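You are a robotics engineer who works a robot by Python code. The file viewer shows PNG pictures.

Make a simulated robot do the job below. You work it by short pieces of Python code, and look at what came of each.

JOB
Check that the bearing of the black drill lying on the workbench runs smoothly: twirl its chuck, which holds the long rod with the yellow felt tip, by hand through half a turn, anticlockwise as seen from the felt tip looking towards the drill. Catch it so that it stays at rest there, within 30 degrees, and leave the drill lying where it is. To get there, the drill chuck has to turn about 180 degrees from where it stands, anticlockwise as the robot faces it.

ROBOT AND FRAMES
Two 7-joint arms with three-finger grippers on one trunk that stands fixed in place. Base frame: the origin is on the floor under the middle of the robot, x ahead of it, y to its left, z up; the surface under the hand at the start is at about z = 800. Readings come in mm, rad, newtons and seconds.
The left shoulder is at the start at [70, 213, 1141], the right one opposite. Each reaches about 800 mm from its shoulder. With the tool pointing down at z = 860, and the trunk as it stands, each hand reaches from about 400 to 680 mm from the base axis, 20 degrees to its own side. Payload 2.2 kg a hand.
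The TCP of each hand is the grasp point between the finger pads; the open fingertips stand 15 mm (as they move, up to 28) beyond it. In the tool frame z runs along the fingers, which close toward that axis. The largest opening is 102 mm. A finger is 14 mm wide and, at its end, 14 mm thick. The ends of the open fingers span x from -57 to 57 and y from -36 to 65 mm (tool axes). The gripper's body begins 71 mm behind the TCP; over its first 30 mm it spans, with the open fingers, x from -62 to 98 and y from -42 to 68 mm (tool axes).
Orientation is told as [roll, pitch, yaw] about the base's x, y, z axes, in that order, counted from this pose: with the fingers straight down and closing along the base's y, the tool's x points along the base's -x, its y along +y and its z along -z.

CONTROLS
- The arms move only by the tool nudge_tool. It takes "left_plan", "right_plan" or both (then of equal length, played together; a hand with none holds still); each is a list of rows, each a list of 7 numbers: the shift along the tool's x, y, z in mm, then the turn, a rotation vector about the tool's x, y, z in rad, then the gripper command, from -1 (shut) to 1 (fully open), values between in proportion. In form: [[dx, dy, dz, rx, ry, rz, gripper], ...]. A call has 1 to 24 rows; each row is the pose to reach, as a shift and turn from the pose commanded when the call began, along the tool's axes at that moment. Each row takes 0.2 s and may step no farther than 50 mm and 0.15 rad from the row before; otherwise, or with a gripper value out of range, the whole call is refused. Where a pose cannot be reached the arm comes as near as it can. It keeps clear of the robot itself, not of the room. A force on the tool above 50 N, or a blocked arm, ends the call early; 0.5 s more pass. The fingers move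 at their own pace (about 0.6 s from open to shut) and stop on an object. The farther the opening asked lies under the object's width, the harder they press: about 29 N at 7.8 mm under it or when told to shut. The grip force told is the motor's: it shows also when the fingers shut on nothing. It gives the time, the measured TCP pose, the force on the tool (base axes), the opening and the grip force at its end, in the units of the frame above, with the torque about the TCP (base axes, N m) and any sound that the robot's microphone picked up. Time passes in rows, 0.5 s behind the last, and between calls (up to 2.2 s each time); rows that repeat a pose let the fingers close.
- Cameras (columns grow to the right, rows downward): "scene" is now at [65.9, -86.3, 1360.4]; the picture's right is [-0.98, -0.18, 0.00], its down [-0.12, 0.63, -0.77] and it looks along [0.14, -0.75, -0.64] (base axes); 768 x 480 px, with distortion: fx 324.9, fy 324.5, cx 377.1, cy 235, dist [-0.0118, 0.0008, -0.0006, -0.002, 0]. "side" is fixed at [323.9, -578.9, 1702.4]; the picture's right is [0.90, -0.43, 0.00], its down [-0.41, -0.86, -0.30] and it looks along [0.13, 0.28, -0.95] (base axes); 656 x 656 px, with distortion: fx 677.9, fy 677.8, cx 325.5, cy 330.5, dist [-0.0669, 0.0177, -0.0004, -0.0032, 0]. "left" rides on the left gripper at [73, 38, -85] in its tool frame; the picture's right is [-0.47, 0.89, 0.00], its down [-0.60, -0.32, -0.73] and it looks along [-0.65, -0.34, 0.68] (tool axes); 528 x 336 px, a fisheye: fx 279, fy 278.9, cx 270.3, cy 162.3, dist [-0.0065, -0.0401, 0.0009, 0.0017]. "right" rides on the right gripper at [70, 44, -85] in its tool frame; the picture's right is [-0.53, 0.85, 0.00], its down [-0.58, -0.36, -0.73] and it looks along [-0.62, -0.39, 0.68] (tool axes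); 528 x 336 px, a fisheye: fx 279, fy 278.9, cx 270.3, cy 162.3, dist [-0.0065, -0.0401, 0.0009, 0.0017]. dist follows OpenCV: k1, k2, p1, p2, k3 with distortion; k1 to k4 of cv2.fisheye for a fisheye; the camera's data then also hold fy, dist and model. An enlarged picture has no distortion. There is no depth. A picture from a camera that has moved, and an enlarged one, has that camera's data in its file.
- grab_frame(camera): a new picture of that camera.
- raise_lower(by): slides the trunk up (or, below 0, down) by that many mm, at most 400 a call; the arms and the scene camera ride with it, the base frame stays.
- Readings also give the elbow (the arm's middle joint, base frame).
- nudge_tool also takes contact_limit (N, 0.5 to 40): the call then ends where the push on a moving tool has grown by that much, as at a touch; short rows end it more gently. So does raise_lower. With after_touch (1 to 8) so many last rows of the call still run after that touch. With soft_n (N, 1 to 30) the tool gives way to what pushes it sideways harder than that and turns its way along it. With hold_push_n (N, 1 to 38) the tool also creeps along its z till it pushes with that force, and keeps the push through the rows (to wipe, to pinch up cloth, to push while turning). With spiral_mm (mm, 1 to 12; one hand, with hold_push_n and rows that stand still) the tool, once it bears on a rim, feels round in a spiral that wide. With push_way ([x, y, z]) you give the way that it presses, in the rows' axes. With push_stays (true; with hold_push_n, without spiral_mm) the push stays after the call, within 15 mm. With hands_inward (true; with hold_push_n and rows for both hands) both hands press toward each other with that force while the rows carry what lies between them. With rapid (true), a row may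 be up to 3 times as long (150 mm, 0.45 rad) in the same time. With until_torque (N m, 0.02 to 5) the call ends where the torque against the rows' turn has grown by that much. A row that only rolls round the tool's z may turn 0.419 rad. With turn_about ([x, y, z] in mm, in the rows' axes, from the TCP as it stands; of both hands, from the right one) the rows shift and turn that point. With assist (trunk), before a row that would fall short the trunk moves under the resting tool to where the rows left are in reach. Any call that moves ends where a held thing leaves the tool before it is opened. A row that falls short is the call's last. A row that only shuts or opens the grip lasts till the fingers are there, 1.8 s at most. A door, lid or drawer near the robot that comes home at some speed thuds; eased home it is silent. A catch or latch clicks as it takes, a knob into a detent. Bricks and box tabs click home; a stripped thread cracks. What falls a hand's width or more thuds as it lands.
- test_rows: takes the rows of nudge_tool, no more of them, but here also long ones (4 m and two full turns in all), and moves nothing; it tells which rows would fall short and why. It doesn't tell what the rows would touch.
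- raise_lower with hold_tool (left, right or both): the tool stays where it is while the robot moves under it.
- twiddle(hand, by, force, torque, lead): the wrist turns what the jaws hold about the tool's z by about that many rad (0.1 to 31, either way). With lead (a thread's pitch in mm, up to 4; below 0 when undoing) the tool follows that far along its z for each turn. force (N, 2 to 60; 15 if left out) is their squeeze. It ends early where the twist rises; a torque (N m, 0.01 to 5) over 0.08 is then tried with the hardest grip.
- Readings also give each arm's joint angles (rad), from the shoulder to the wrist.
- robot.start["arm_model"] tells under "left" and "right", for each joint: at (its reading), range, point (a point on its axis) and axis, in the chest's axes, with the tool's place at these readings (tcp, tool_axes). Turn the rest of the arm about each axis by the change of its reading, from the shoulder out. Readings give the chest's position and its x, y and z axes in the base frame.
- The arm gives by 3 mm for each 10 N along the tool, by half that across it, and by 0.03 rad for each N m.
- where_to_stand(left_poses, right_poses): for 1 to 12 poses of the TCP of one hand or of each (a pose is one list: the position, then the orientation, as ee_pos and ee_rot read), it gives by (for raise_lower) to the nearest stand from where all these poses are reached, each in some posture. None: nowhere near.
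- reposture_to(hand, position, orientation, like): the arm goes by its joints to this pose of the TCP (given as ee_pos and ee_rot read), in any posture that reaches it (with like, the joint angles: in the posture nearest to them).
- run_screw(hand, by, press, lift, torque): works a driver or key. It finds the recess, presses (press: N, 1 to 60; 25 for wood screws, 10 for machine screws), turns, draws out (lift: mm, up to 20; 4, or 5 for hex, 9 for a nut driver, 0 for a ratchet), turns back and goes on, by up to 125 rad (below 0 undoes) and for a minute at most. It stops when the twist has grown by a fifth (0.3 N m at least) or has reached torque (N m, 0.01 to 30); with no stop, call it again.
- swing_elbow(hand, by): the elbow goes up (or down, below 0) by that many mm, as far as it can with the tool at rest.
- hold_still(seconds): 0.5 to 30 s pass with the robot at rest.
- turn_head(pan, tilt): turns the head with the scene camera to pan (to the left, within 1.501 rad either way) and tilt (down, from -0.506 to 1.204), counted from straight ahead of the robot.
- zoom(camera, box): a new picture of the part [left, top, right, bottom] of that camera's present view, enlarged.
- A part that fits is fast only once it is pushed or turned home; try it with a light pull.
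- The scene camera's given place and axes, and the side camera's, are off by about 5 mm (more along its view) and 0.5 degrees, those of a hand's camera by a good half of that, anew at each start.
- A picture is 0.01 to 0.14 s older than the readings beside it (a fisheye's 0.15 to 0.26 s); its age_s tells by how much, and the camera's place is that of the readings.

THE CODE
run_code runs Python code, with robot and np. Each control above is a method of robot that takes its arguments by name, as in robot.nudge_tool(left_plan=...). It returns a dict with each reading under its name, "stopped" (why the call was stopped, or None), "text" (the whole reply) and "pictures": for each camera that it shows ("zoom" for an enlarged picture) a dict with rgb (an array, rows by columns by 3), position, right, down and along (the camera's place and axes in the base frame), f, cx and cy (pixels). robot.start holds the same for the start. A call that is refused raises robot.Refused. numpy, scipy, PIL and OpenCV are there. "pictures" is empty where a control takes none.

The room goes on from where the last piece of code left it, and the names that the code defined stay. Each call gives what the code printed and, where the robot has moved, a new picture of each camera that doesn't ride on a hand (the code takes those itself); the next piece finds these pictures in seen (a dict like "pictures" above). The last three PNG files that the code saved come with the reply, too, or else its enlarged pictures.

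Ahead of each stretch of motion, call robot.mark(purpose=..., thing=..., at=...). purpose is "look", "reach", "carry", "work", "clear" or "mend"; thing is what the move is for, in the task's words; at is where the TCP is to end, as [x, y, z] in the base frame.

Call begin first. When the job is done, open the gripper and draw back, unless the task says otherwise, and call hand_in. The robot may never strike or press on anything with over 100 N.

Request:
begin()

```text
The code runs in /workdir/runs/start0.
clock: 0.0
left_ee_pos: [408.1, -65.3, 1044.5]
left_ee_rot: [0.001, 0.001, 0.001]
left_contact_force: [0.0, -0.3, -0.3]
left_moment: [0.02, 0.0, 0.01]
left_opening: 99.9
left_gripper_force: 0.0
left_joint angles: [1.684, 0.054, -1.312, 1.559, -1.457, 1.836, -1.607]
left_elbow: [370.1, 198.5, 1182.3]
right_ee_pos: [286.6, -426.0, 1085.3]
right_ee_rot: [0.0, 0.0, -0.002]
right_contact_force: [-1.0, -0.4, 0.0]
right_moment: [-0.02, 0.02, -0.01]
right_opening: 99.5
right_gripper_force: 0.0
right_joint angles: [0.475, 2.269, -0.379, 2.089, 2.199, -1.438, 0.175]
right_elbow: [8.1, -453.1, 1321.5]
trunk travel left (down, up): [-679.0, 261.0]
chest position: [-0.1, -0.5, 1141.2]
chest axes: [[1.0, -0.0002, 0.0], [0.0002, 1.0, 0.0], [0.0, 0.0, 1.0]]
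head pan, tilt: [-1.388, 0.698]
at 0 s; pictures: scene, side
```

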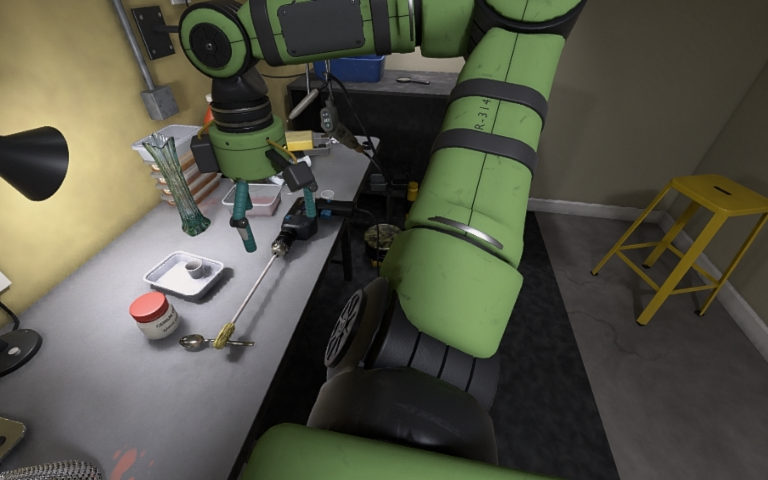

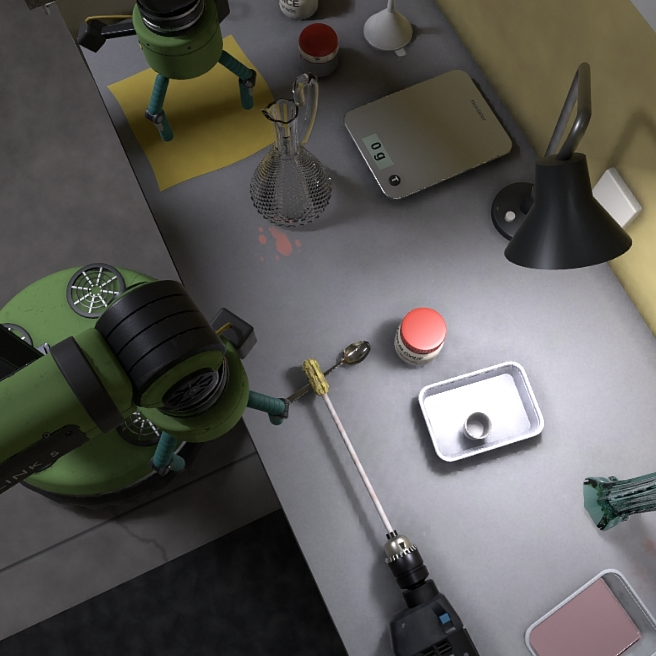

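```python
from PIL import Image
import json
print(robot.start.keys())
print(robot.start['arm_model'])
for k,v in robot.start['pictures'].items():
    print(k,{a:b for a,b in v.items() if a!='rgb'})
z1=robot.zoom(camera='side',box=[350,490,480,620])
z2=robot.zoom(camera='scene',box=[250,180,370,270])
z3=robot.zoom(camera='side',box=[270,325,380,435])
```

```text
dict_keys(['stopped', 'text', 'clock', 'left_ee_pos', 'left_ee_rot', 'left_contact_force', 'left_moment', 'left_opening', 'left_gripper_force', 'left_joint angles', 'left_elbow', 'right_ee_pos', 'right_ee_rot', 'right_contact_force', 'right_moment', 'right_opening', 'right_gripper_force', 'right_joint angles', 'right_elbow', 'trunk travel left (down, up)', 'chest position', 'chest axes', 'head pan, tilt', 'pictures', 'arm_model'])
{'left': {'at': [1.68354, 0.05358, -1.31249, 1.55858, -1.4577, 1.83539, -1.60745], 'range': [[-1.15192, 2.96706], [-0.40143, 2.56563], [-2.56563, 2.56563], [0.03491, 2.51327], [-2.86234, 2.86234], [-2.00713, 2.00713], [-3.00197, 3.00197]], 'point': [[70.0, 146.2, 0.0], [70.0, 213.3, 0.0], [159.8, 218.1, 10.2], [369.9, 201.7, 41.3], [401.5, 117.6, 67.7], [408.1, -65.0, 117.1], [408.1, -65.0, 62.1]], 'axis': [[0.0, -1.0, 0.0], [-0.1125, 0.0, 0.9937], [-0.9922, -0.0535, -0.1123], [0.1223, -0.2551, -0.9591], [-0.0348, 0.9647, -0.261], [0.9993, 0.0361, 0.0002], [-0.0002, -0.0005, 1.0]], 'slides': [False, False, False, False, False, False, False], 'tcp': [408.1, -64.9, -96.4], 'tool_axes': [[-1.0, 0.0006, -0.0002], [0.0006, 1.0, 0.0005], [0.0002, 0.0005, -1.0]]}, 'right': {'at': [0.47473, 2.26893, -0.37856, 2.08846, 2.19877, -1.43763, 0.17523], 'range': [[-1.15192, 2.96706], [-0.40143, 2.56563], [-2.56563, 2.56563], [0.03491, 2.51327], [-2.86234, 2.86234], [-2.00713, 2.00713], [-3.00197, 3.00197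]], 'point': [[70.0, -146.2, 0.0], [70.0, -213.3, 0.0], [43.4, -282.6, 51.7], [8.8, -451.2, 177.4], [102.1, -458.3, 182.3], [286.8, -425.6, 157.2], [286.8, -425.6, 102.2]], 'axis': [[0.0, -1.0, 0.0], [-0.8894, 0.0, -0.4571], [-0.2938, -0.766, 0.5717], [0.0033, 0.5973, 0.802], [0.976, 0.1727, -0.1326], [0.1742, -0.9847, 0.0001], [0.0003, -0.0001, -1.0]], 'slides': [False, False, False, False, False, False, False], 'tcp': [286.9, -425.6, -56.3], 'tool_axes': [[-1.0, 0.0002, -0.0003], [0.0002, 1.0, -0.0001], [0.0003, -0.0001, -1.0]]}}
scene {'position': array([  65.9,  -86.3, 1360.4]), 'right': array([-0.9834, -0.1814,  0.    ]), 'down': array([-0.1166,  0.632 , -0.7661]), 'along': array([ 0.139 , -0.7534, -0.6427]), 'f': 324.9, 'cx': 377.1, 'cy': 235.0, 'fy': 324.5, 'dist': array([-0.0118,  0.0008, -0.0006, -0.002 ,  0.    ]), 'model': 'radial', 'age_s': 0.12}
right {'position': array([ 217.3, -381.8, 1171. ]), 'right': array([ 5.355e-01,  8.446e-01, -3.000e-04]), 'down': array([ 0.576 , -0.3649,  0.7314]), 'along': array([ 0.6176, -0.3918, -0.6819]), 'f': 279.0, 'cx': 270.3, 'cy': 162.3, 'fy': 278.9, 'dist': array([-0.0065, -0.0401,  0.0009,  0.0017]), 'model': 'fisheye', 'age_s': 0.218}
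left {'position': array([ 333.8,  -25.7, 1131.3]), 'right': array([0.4656, 0.885 , 0.0012]), 'down': array([ 0.6029, -0.3182,  0.7316]), 'along': array([ 0.6479, -0.3399, -0.6816]), 'f': 279.0, 'cx': 270.3, 'cy': 162.3, 'fy': 278.9, 'dist': array([-0.0065, -0.0401,  0.0009,  0.0017]), 'model': 'fisheye', 'age_s': 0.189}
side {'position': array([ 323.9, -578.9, 1702.4]), 'right': array([ 0.9043, -0.4269,  0.    ]), 'down': array([-0.4067, -0.8614, -0.3042]), 'along': array([ 0.1299,  0.2751, -0.9526]), 'f': 677.9, 'cx': 325.5, 'cy': 330.5, 'fy': 677.8, 'dist': array([-0.0669,  0.0177, -0.0004, -0.0032,  0.    ]), 'model': 'radial', 'age_s': 0.127}
at 0 s; pictures: 002_zoom.png, 003_zoom.png, 004_zoom.png
```

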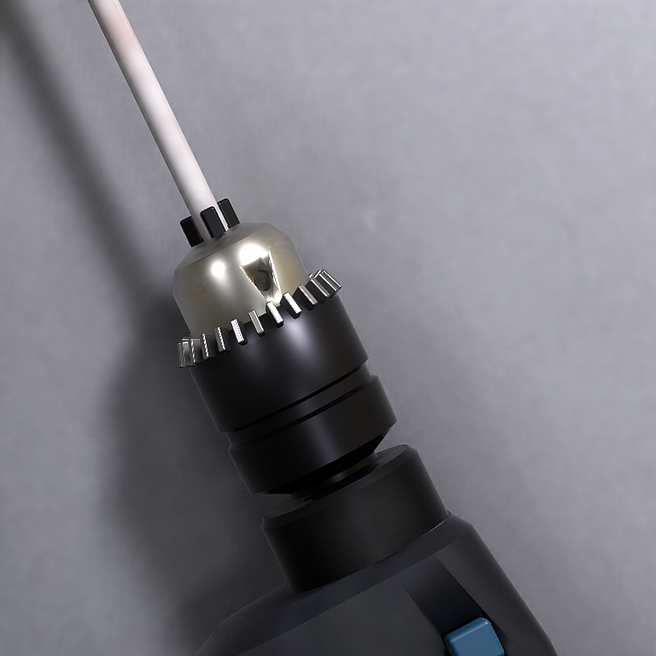

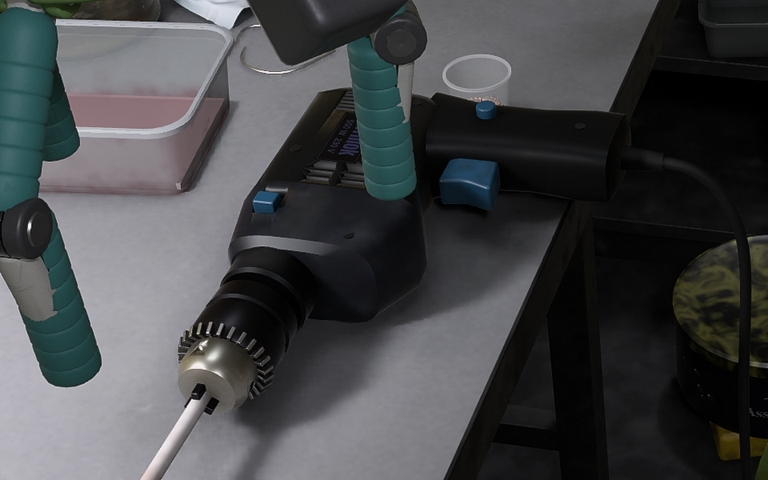

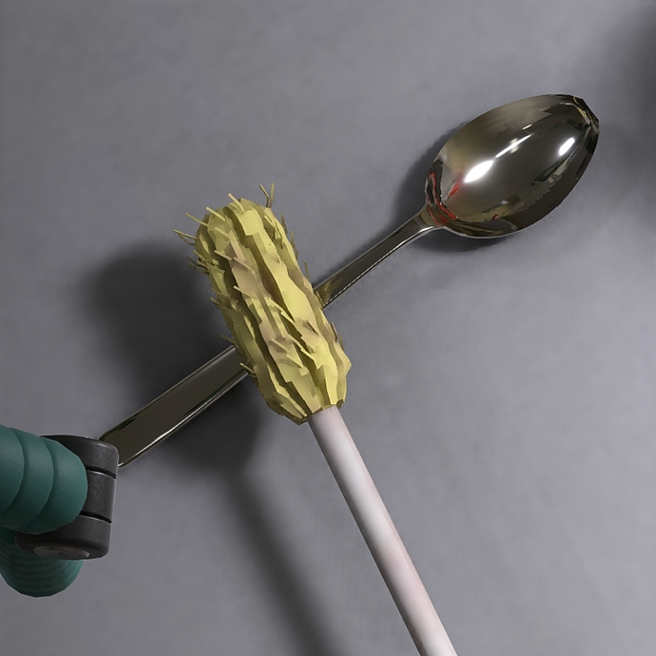

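```python
import cv2
def P(r,k=None):
    p=r['pictures']; return p[k] if k else list(p.values())[0]
def save(p,name,scale=1):
    im=Image.fromarray(p['rgb'] if isinstance(p,dict) else p)
    if scale!=1: im=im.resize((int(im.width*scale),int(im.height*scale)),Image.LANCZOS)
    im.save(name)
for z in (z1,z2,z3): print({a:b for a,b in P(z).items() if a!='rgb'})
gr=robot.grab_frame(camera='right'); gl=robot.grab_frame(camera='left')
save(P(gr),'r.png',2); save(P(gl),'l.png',2)
z4=robot.zoom(camera='scene',box=[150,150,390,370]); save(P(z4),'s.png',1.5)
```

```text
{'position': array([ 323.9, -578.9, 1702.4]), 'right': array([ 0.9043, -0.4269,  0.    ]), 'down': array([-0.4067, -0.8614, -0.3042]), 'along': array([ 0.1299,  0.2751, -0.9526]), 'f': 3307.4, 'cx': -117.1, 'cy': -781.6, 'age_s': 0.127}
{'position': array([  65.9,  -86.3, 1360.4]), 'right': array([-0.9834, -0.1814,  0.    ]), 'down': array([-0.1166,  0.632 , -0.7661]), 'along': array([ 0.139 , -0.7534, -0.6427]), 'f': 1729.7, 'cx': 740.9, 'cy': 292.9, 'age_s': 0.12}
{'position': array([ 323.9, -578.9, 1702.4]), 'right': array([ 0.9043, -0.4269,  0.    ]), 'down': array([-0.4067, -0.8614, -0.3042]), 'along': array([ 0.1299,  0.2751, -0.9526]), 'f': 4033.4, 'cx': 330.2, 'cy': 32.6, 'age_s': 0.127}
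at 0 s; pictures: r.png, l.png, s.png
```

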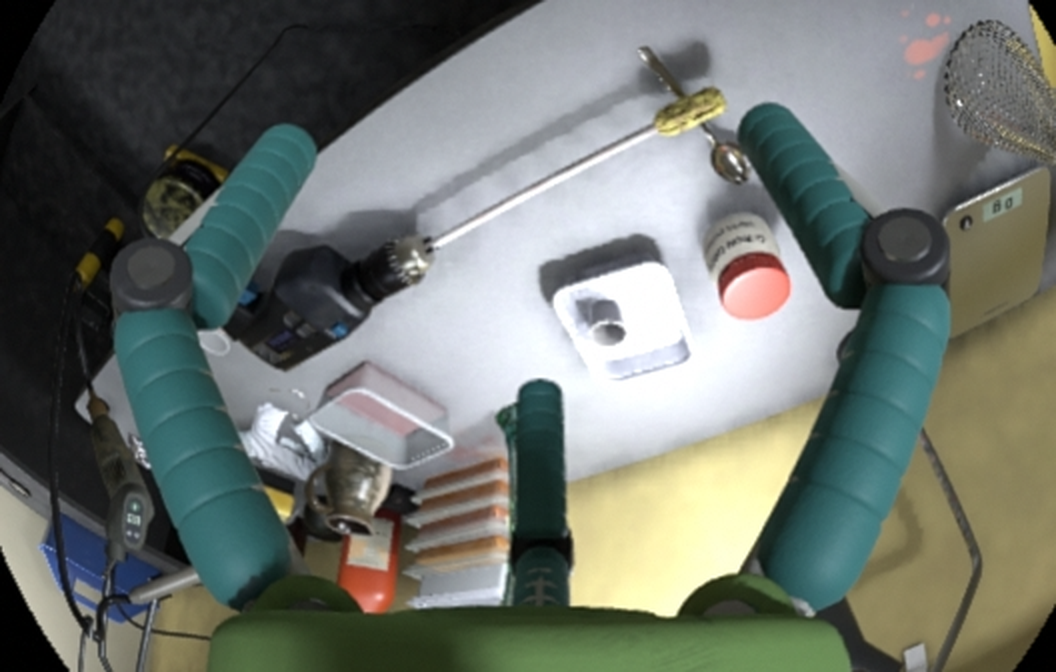

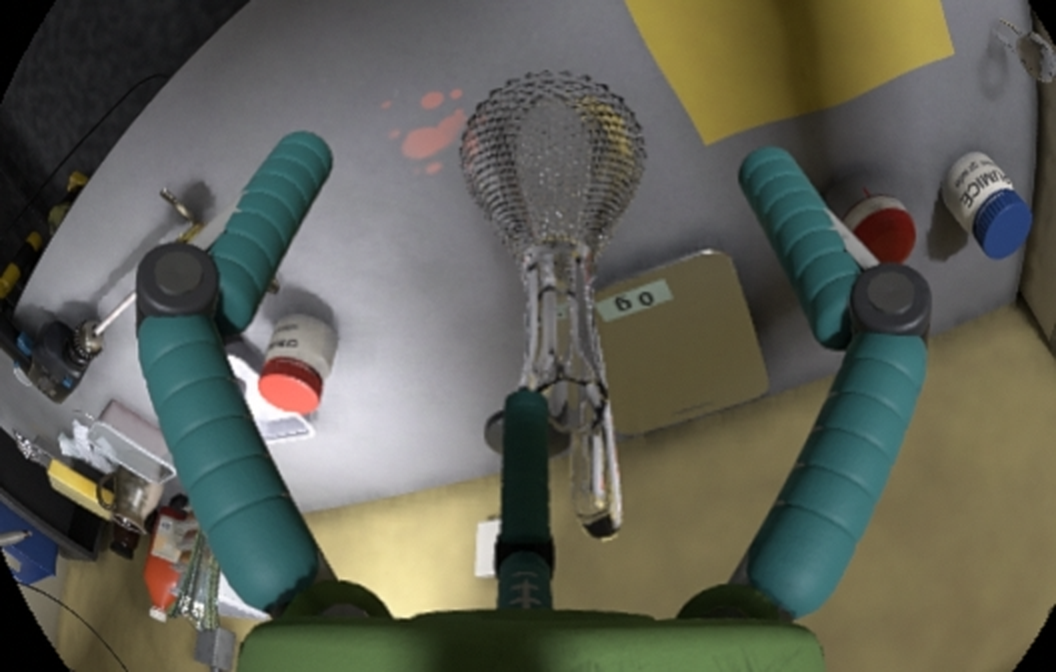

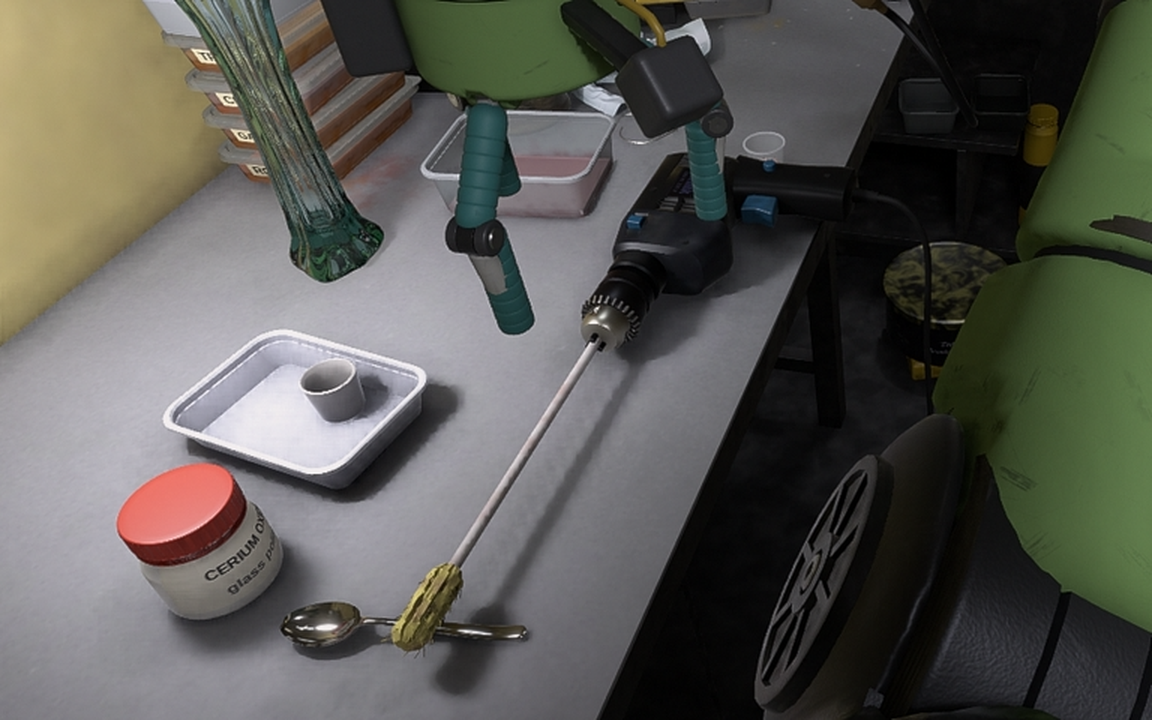

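```python
from scipy.spatial.transform import Rotation as Rot
from scipy.optimize import least_squares
np.set_printoptions(precision=3,suppress=True,linewidth=150)
def Kof(p): return np.array([[p['f'],0,p['cx']],[0,p.get('fy',p['f']),p['cy']],[0,0,1.]])
def Rc(p): return np.array([p['right'],p['down'],p['along']],float)
def ray(p,u,v):
    K=Kof(p); pt=np.array([[[u,v]]],float)
    if p.get('model')=='fisheye': x=cv2.fisheye.undistortPoints(pt,K,np.array(p['dist'],float))[0,0]
    elif 'dist' in p: x=cv2.undistortPoints(pt,K,np.array(p['dist'],float))[0,0]
    else: x=[(u-K[0,2])/K[0,0],(v-K[1,2])/K[1,1]]
    d=Rc(p).T@np.array([x[0],x[1],1]); return np.array(p['position'],float),d/np.linalg.norm(d)
def proj(p,X):
    X=np.atleast_2d(np.array(X,float)); c=(X-p['position'])@Rc(p).T; K=Kof(p)
    if p.get('model')=='fisheye': return cv2.fisheye.projectPoints(c[:,None,:].copy(),np.zeros(3),np.zeros(3),K,np.array(p['dist'],float))[0][:,0]
    return cv2.projectPoints(c[:,None,:].copy(),np.zeros(3),np.zeros(3),K,np.array(p.get('dist',[0,0,0,0,0]),float))[0][:,0]
def tri(*obs):
    A=np.zeros((3,3));b=np.zeros(3);rs=[ray(*o) for o in obs]
    for o,d in rs:
        M=np.eye(3)-np.outer(d,d);A+=M;b+=M@o
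    X=np.linalg.solve(A,b)
    return X,[round(float(np.linalg.norm(np.cross(X-o,d))),1) for o,d in rs]
def onz(p,u,v,z):
    o,d=ray(p,u,v); return o+d*(z-o[2])/d[2]
S0=robot.start['pictures']['side'];C0=robot.start['pictures']['scene']
print('jaw tip',tri((P(z1),204,211),(P(z2),198,402),(P(gr),437/2,243/2)))
print('jaw tip',tri((P(z1),204,211),(P(z2),198,402)))
print('felt base',tri((P(z3),323,412),(P(z4),455/1.5,568/1.5),(P(gr),657/2,128/2)))
print('felt base',tri((P(z3),323,412),(P(z4),455/1.5,568/1.5)))
print('blue switch',tri((P(z1),474,640),(P(z2),266,198),(P(gr),340/2,331/2)))
print('spoon end',tri((P(z3),598,108),(P(z4),281/1.5,626/1.5),(P(gr),740/2,183/2)))
print('lid',tri((S0,423,328),(P(z4),179/1.5,506/1.5),(P(gr),755/2,291/2)))
print('edge',onz(S0,280,510,800),onz(S0,350,654,800),onz(S0,180,270,800))
print('vase base',onz(S0,605,503,800),onz(C0,197,228,800))
z5=robot.zoom(camera='right',box=[160,90,240,170]);save(P(z5),'a.png',2)
z6=robot.zoom(camera='scene',box=[0,80,260,280]);save(P(z6),'b.png',1.5)
z7=robot.zoom(camera='side',box=[0,240,330,520]);save(P(z7),'c.png',1.5)
```

```text
jaw tip (array([ 406.406, -599.062,  823.137]), [2.1, 2.8, 1.2])
jaw tip (array([ 406.604, -598.655,  822.303]), [2.4, 2.4])
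felt base (array([ 407.289, -403.944,  821.643]), [2.6, 3.6, 2.7])
felt base (array([ 406.987, -402.386,  821.861]), [2.8, 2.8])
blue switch (array([ 415.825, -713.145,  854.367]), [0.6, 3.4, 3.3])
spoon end (array([ 499.489, -362.645,  799.211]), [3.9, 6.5, 6.0])
lid (array([ 557.185, -388.685,  863.456]), [2.5, 5.2, 4.6])
edge [ 289.767 -513.806  800.   ] [ 296.497 -708.97   800.   ] [ 296.519 -146.049  800.   ]
vase base [ 678.137 -690.781  800.   ] [ 680.378 -682.55   800.   ]
at 0 s; pictures: a.png, b.png, c.png
```

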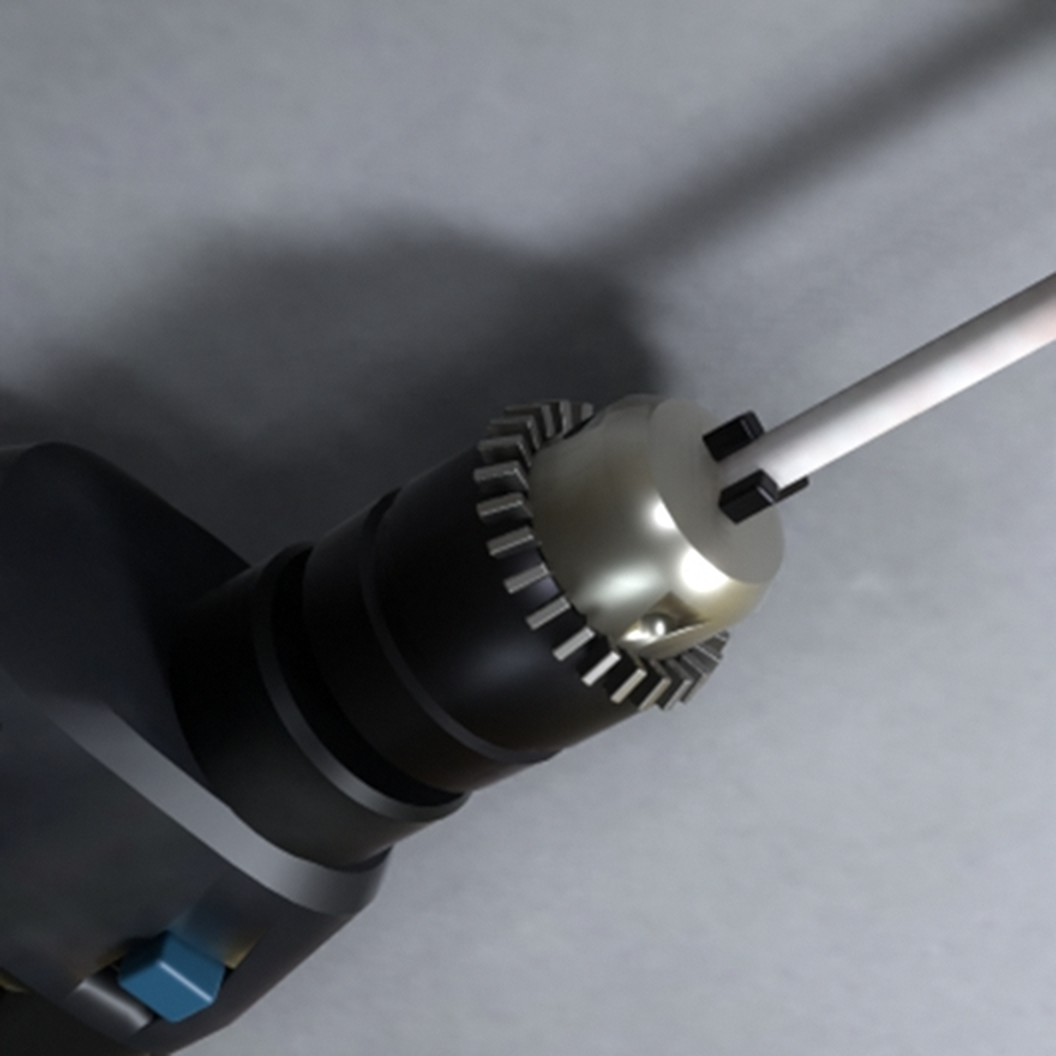

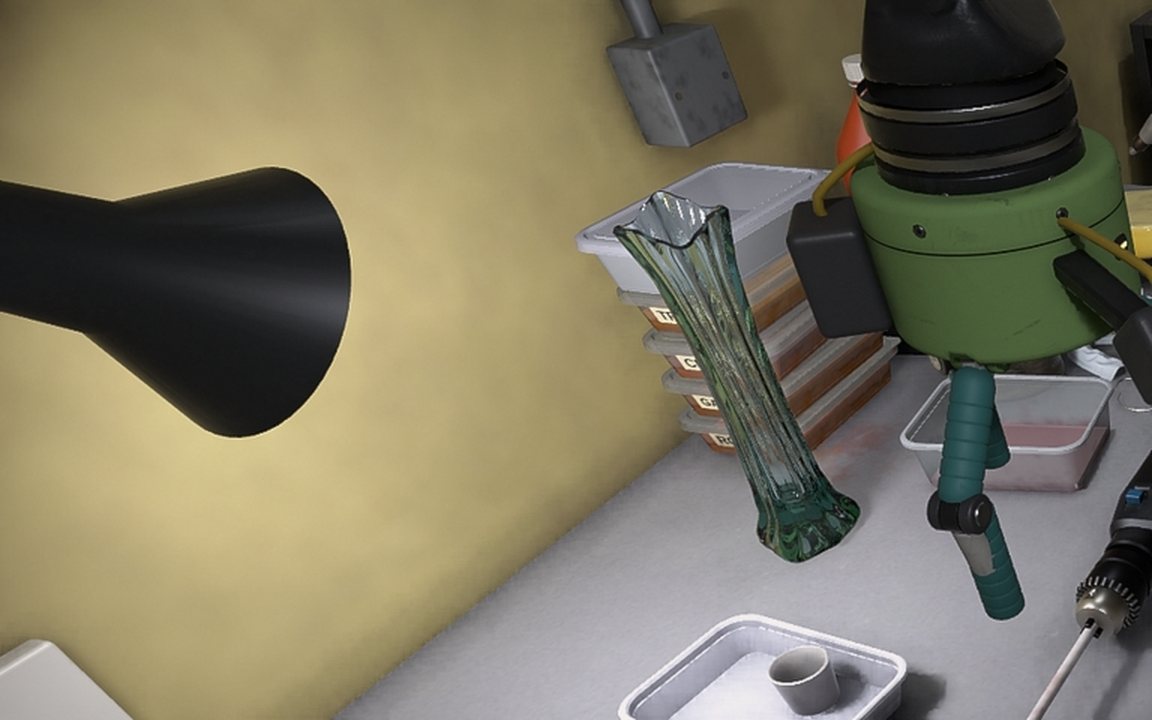

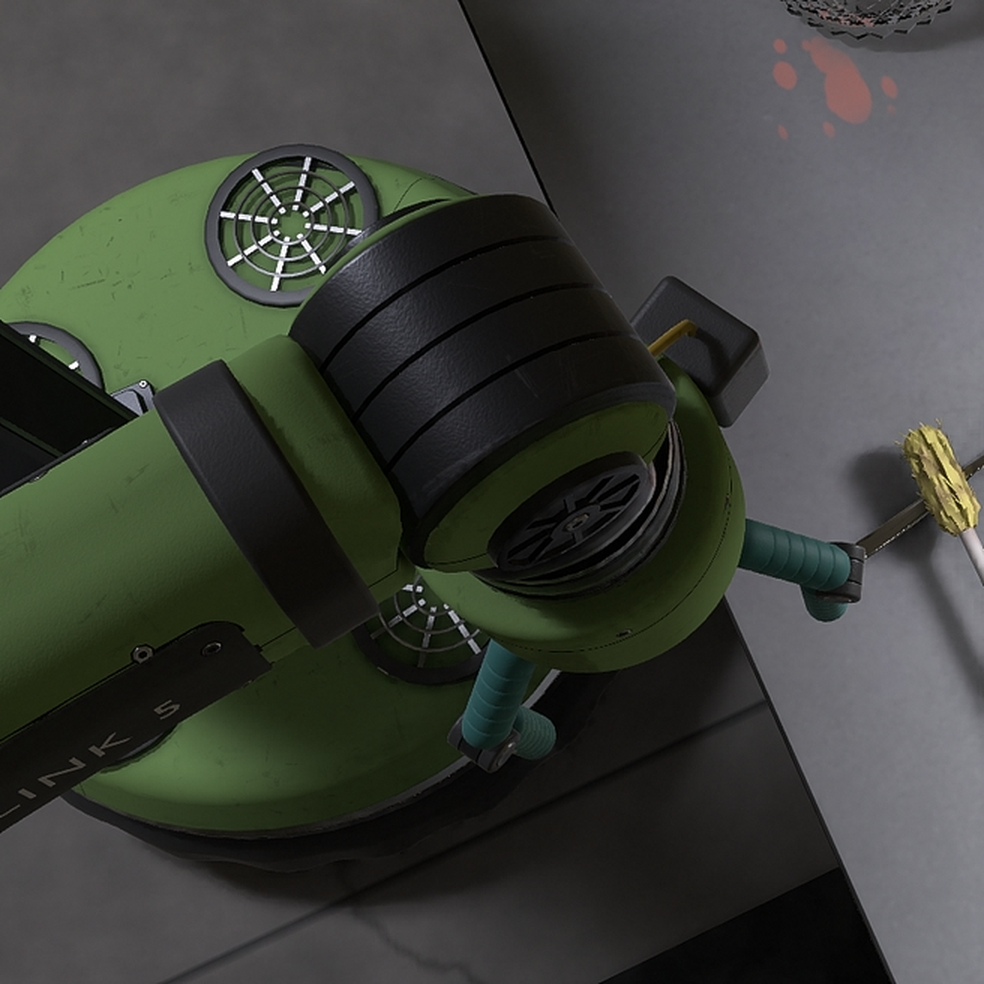

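```python
z8=robot.zoom(camera='scene',box=[180,130,340,260]);save(P(z8),'a.png',1.5)
z9=robot.zoom(camera='side',box=[70,0,280,160]);save(P(z9),'b.png',1.5)
z10=robot.zoom(camera='side',box=[130,350,310,490]);save(P(z10),'c.png',1.5)
for z in (z5,z8,z9,z10): print({a:b for a,b in P(z).items() if a!='rgb'})
```

```text
{'position': array([ 217.3, -381.8, 1171. ]), 'right': array([ 0.535,  0.845, -0.   ]), 'down': array([ 0.576, -0.365,  0.731]), 'along': array([ 0.618, -0.392, -0.682]), 'f': 1648.9, 'cx': 707.8, 'cy': 471.9, 'age_s': 0.218}
{'position': array([  65.9,  -86.3, 1360.4]), 'right': array([-0.983, -0.181,  0.   ]), 'down': array([-0.117,  0.632, -0.766]), 'along': array([ 0.139, -0.753, -0.643]), 'f': 1195.3, 'cx': 815.1, 'cy': 387.3, 'age_s': 0.12}
{'position': array([ 323.9, -578.9, 1702.4]), 'right': array([ 0.904, -0.427,  0.   ]), 'down': array([-0.407, -0.861, -0.304]), 'along': array([ 0.13 ,  0.275, -0.953]), 'f': 2073.2, 'cx': 795.1, 'cy': 1055.7, 'age_s': 0.127}
{'position': array([ 323.9, -578.9, 1702.4]), 'right': array([ 0.904, -0.427,  0.   ]), 'down': array([-0.407, -0.861, -0.304]), 'along': array([ 0.13 ,  0.275, -0.953]), 'f': 2453.5, 'cx': 711.6, 'cy': 1.8, 'age_s': 0.127}
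at 0 s; pictures: a.png, b.png, c.png
```

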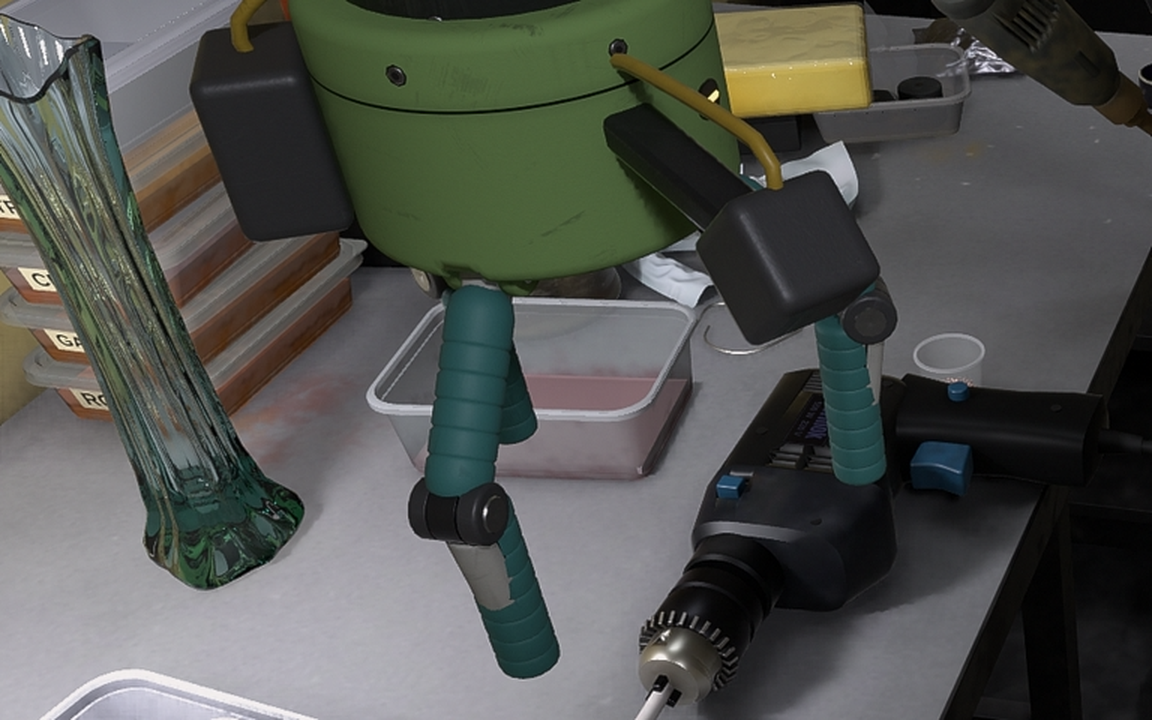

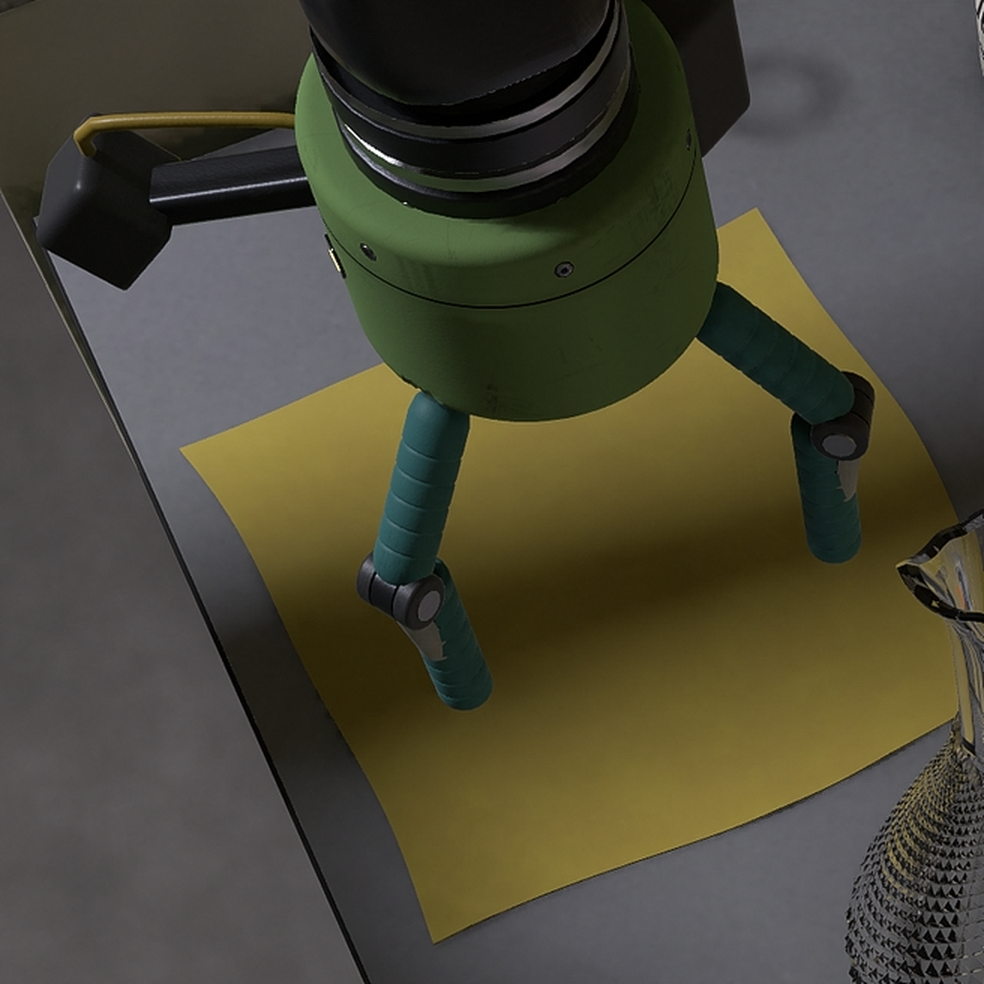

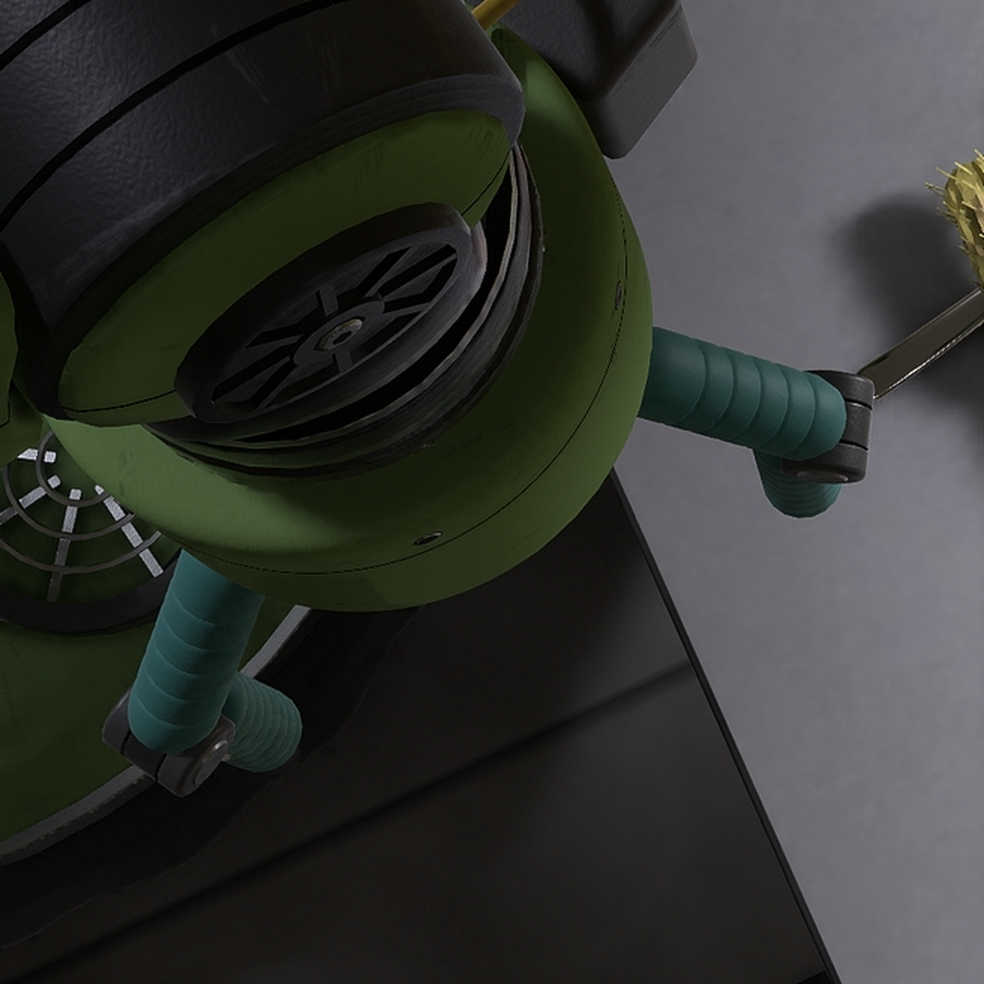

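```python
za=robot.zoom(camera='side',box=[225,190,335,300])
zb=robot.zoom(camera='scene',box=[80,415,184,480])
zc=robot.zoom(camera='right',box=[425,0,505,60])
zd=robot.zoom(camera='left',box=[175,25,255,105])
def pad(a,h,w):
    o=np.zeros((h,w,3),np.uint8);o[:a.shape[0],:a.shape[1]]=a;return o
for z in (za,zb,zc,zd): print(P(z)['rgb'].shape)
M=np.vstack([np.hstack([pad(P(za)['rgb'],700,700),pad(P(zb)['rgb'],700,800)]),np.hstack([pad(P(zc)['rgb'],540,700),pad(P(zd)['rgb'],540,800)])])
save(M,'a.png')
for n,(u,v) in dict(ringL=(179,343),ringL2=(180,367),ringR=(325,269),ringR2=(342,287),slL=(192,370),slR=(340,298),grL=(218,434),grR=(369,360),g2L=(229,452),g2R=(377,376),seL=(247,490),seR=(396,419),colL=(263,523),colR=(417,450),col2L=(291,590),col2R=(450,515),noseL=(174,295),noseR=(292,240),noseL2=(190,333),noseR2=(308,275),nose0L=(186,255),nose0R=(266,222),rodL=(90,3),rodR=(121,3)).items():
    print(n,onz(P(z1),u,v,826))
ze=robot.zoom(camera='scene',box=[258,220,322,265]);save(P(ze),'b.png',1.5)
zf=robot.zoom(camera='side',box=[350,510,460,620]);save(np.clip(255*(P(zf)['rgb']/255.)**0.6,0,255).astype(np.uint8),'c.png',2)
```

```text
(656, 656, 3)
(480, 768, 3)
(528, 528, 3)
(528, 528, 3)
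ringL [ 384.126 -625.388  826.   ]
ringL2 [ 381.783 -630.575  826.   ]
ringR [ 425.461 -625.332  826.   ]
ringR2 [ 427.331 -630.998  826.   ]
slL [ 384.179 -632.49   826.   ]
slR [ 425.649 -633.12   826.   ]
grL [ 383.219 -648.682  826.   ]
grR [ 425.353 -649.311  826.   ]
g2L [ 383.78  -653.595  826.   ]
g2R [ 425.394 -653.516  826.   ]
seL [ 383.788 -663.364  826.   ]
seR [ 424.94  -664.493  826.   ]
colL [ 383.877 -671.835  826.   ]
colR [ 426.257 -673.131  826.   ]
col2L [ 383.061 -688.417  826.   ]
col2R [ 426.528 -689.93   826.   ]
noseL [ 388.158 -614.627  826.   ]
noseR [ 421.15  -615.559  826.   ]
noseL2 [ 387.698 -624.445  826.   ]
noseR2 [ 420.911 -624.78   826.   ]
nose0L [ 395.241 -607.335  826.   ]
nose0R [ 417.198 -608.87   826.   ]
rodL [ 400.908 -541.251  826.   ]
rodR [ 408.157 -544.673  826.   ]
at 0 s; pictures: a.png, b.png, c.png
```

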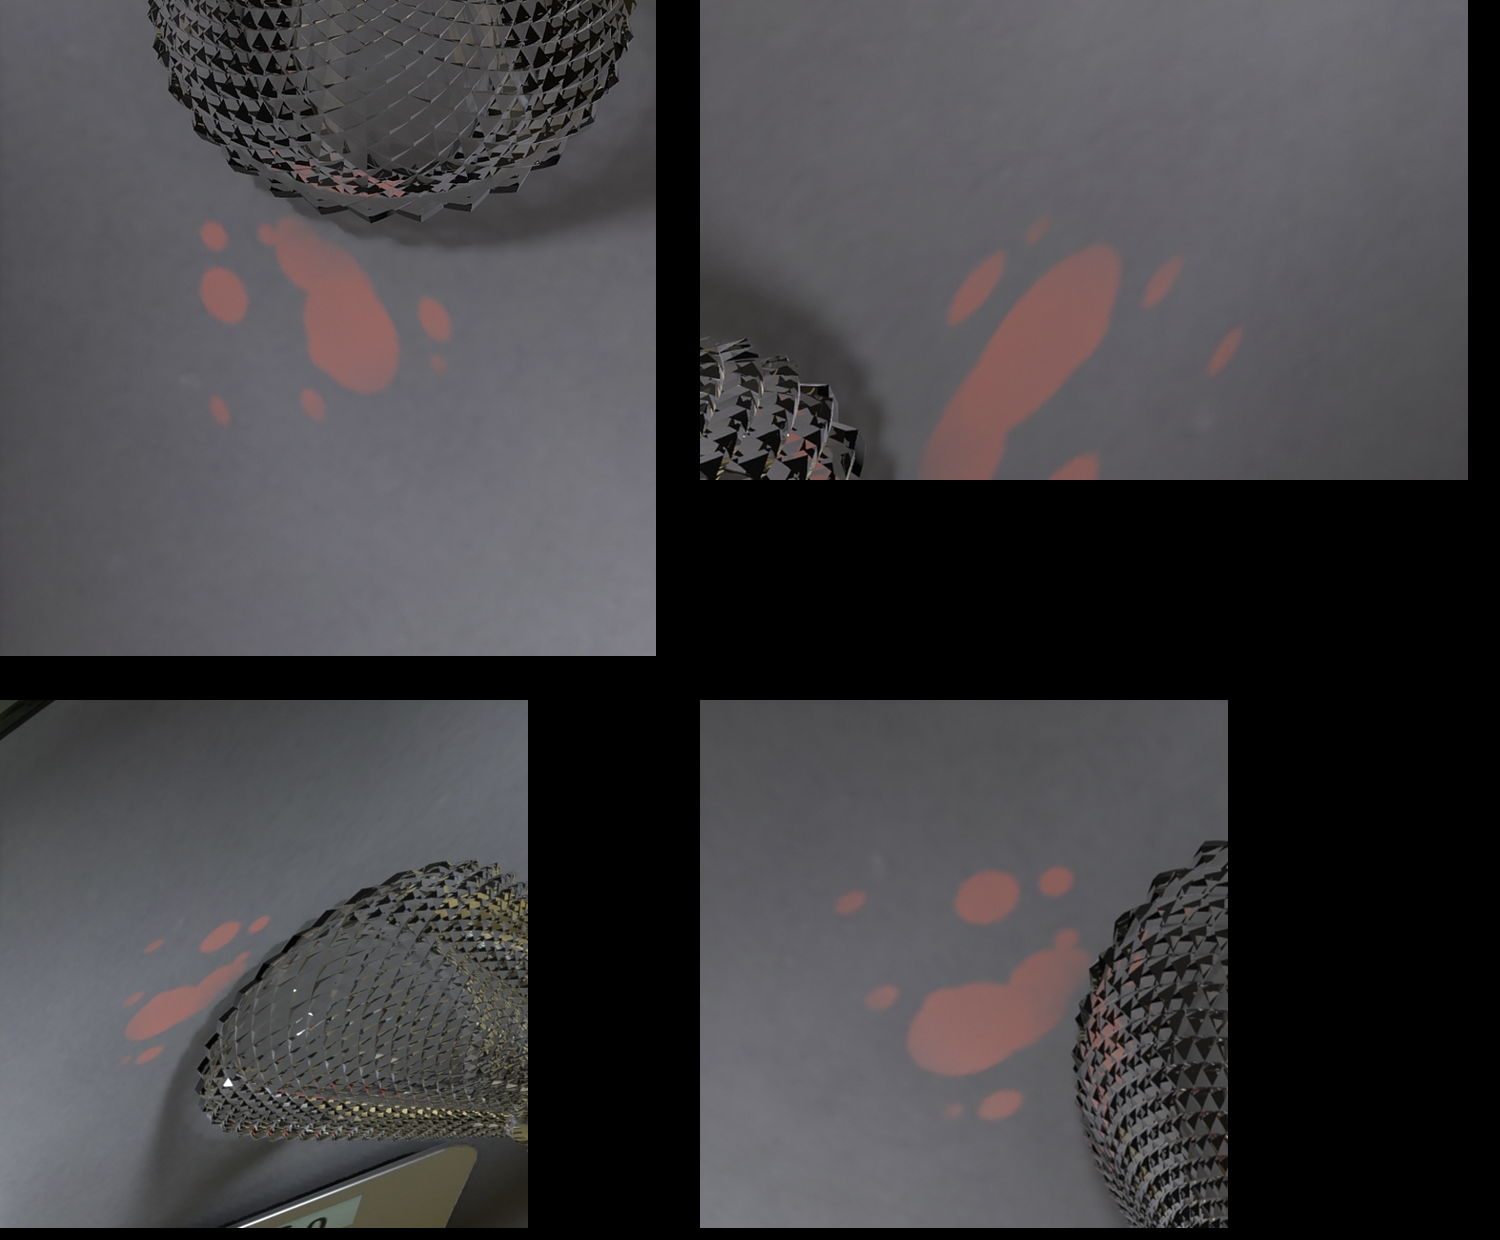

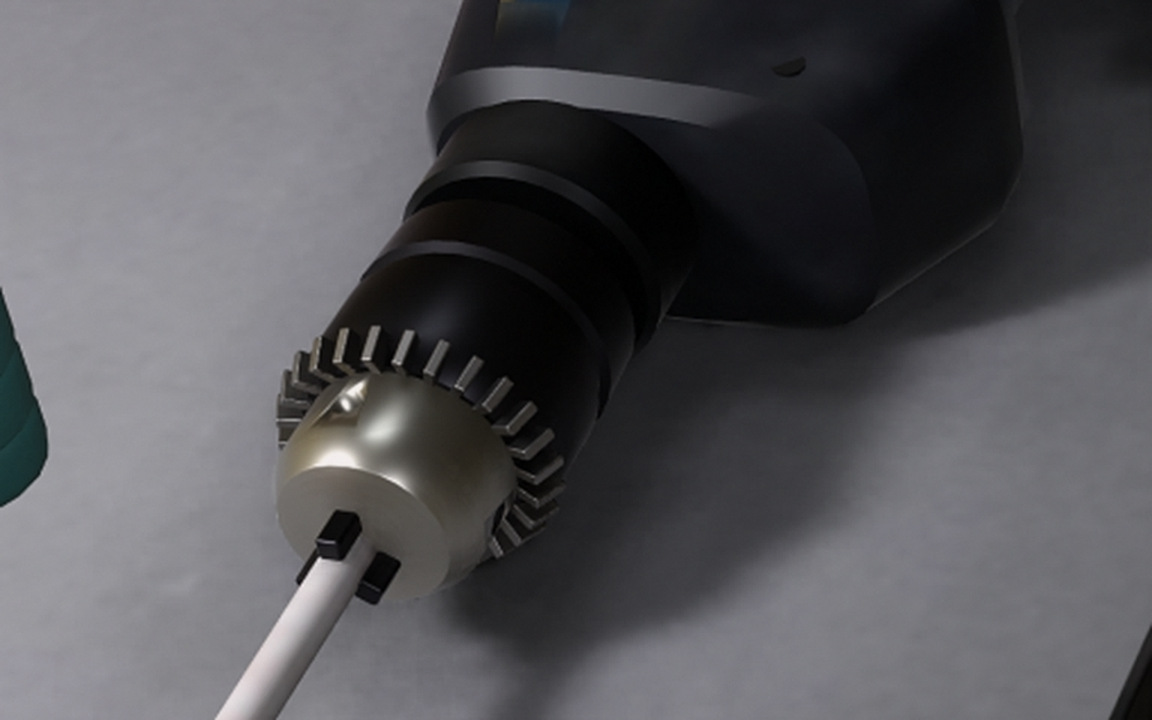

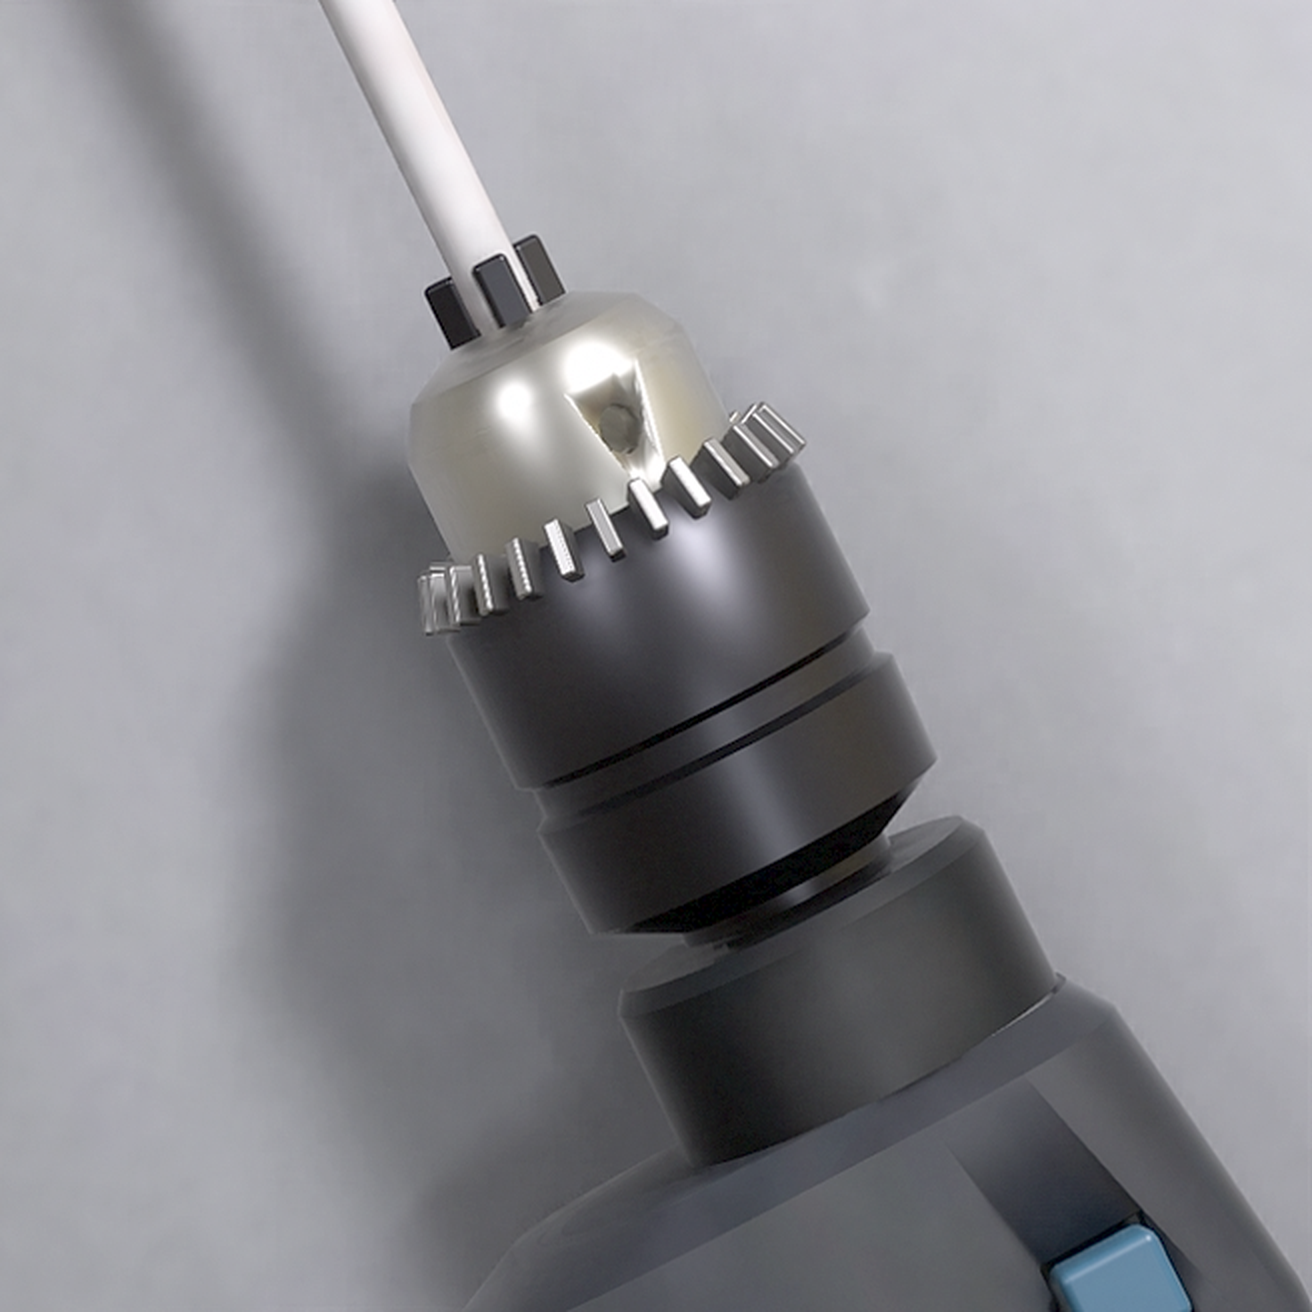

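```python
def zoom_at(cam,X,half,base=None):
    p=base if base is not None else P(robot.grab_frame(camera=cam))
    u,v=proj(p,X)[0]; H,W=p['rgb'].shape[:2]
    return P(robot.zoom(camera=cam,box=[int(max(0,u-half)),int(max(0,v-half)),int(min(W,u+half)),int(min(H,v+half))]))
def mosaic(ps,cols,w=800,h=660):
    ims=[pad(p['rgb'] if isinstance(p,dict) else p,h,w) for p in ps]
    while len(ims)%cols: ims.append(np.zeros((h,w,3),np.uint8))
    return np.vstack([np.hstack(ims[i:i+cols]) for i in range(0,len(ims),cols)])
F0=[zoom_at('side',[405,-380,820],50,S0),zoom_at('scene',[405,-380,820],35,C0),zoom_at('right',[405,-380,820],42,P(gr))]
save(mosaic(F0,2),'a.png')
cupX=tri((S0,477,425),(C0,193,266))[0];print(cupX)
T0=[zoom_at('side',cupX,75,S0),zoom_at('scene',cupX,45,C0),zoom_at('right',cupX,48,P(gr))]
save(mosaic(T0,2),'b.png')
W0=[zoom_at('side',[415,-713,855],40,S0),zoom_at('scene',[405,-713,855],25,C0),zoom_at('right',[405,-713,855],35,P(gr))]
save((255*(mosaic(W0,2)/255.)**0.6).astype(np.uint8),'c.png')
```

```text
[ 569.844 -525.366  829.38 ]
at 0 s; pictures: a.png, b.png, c.png
```

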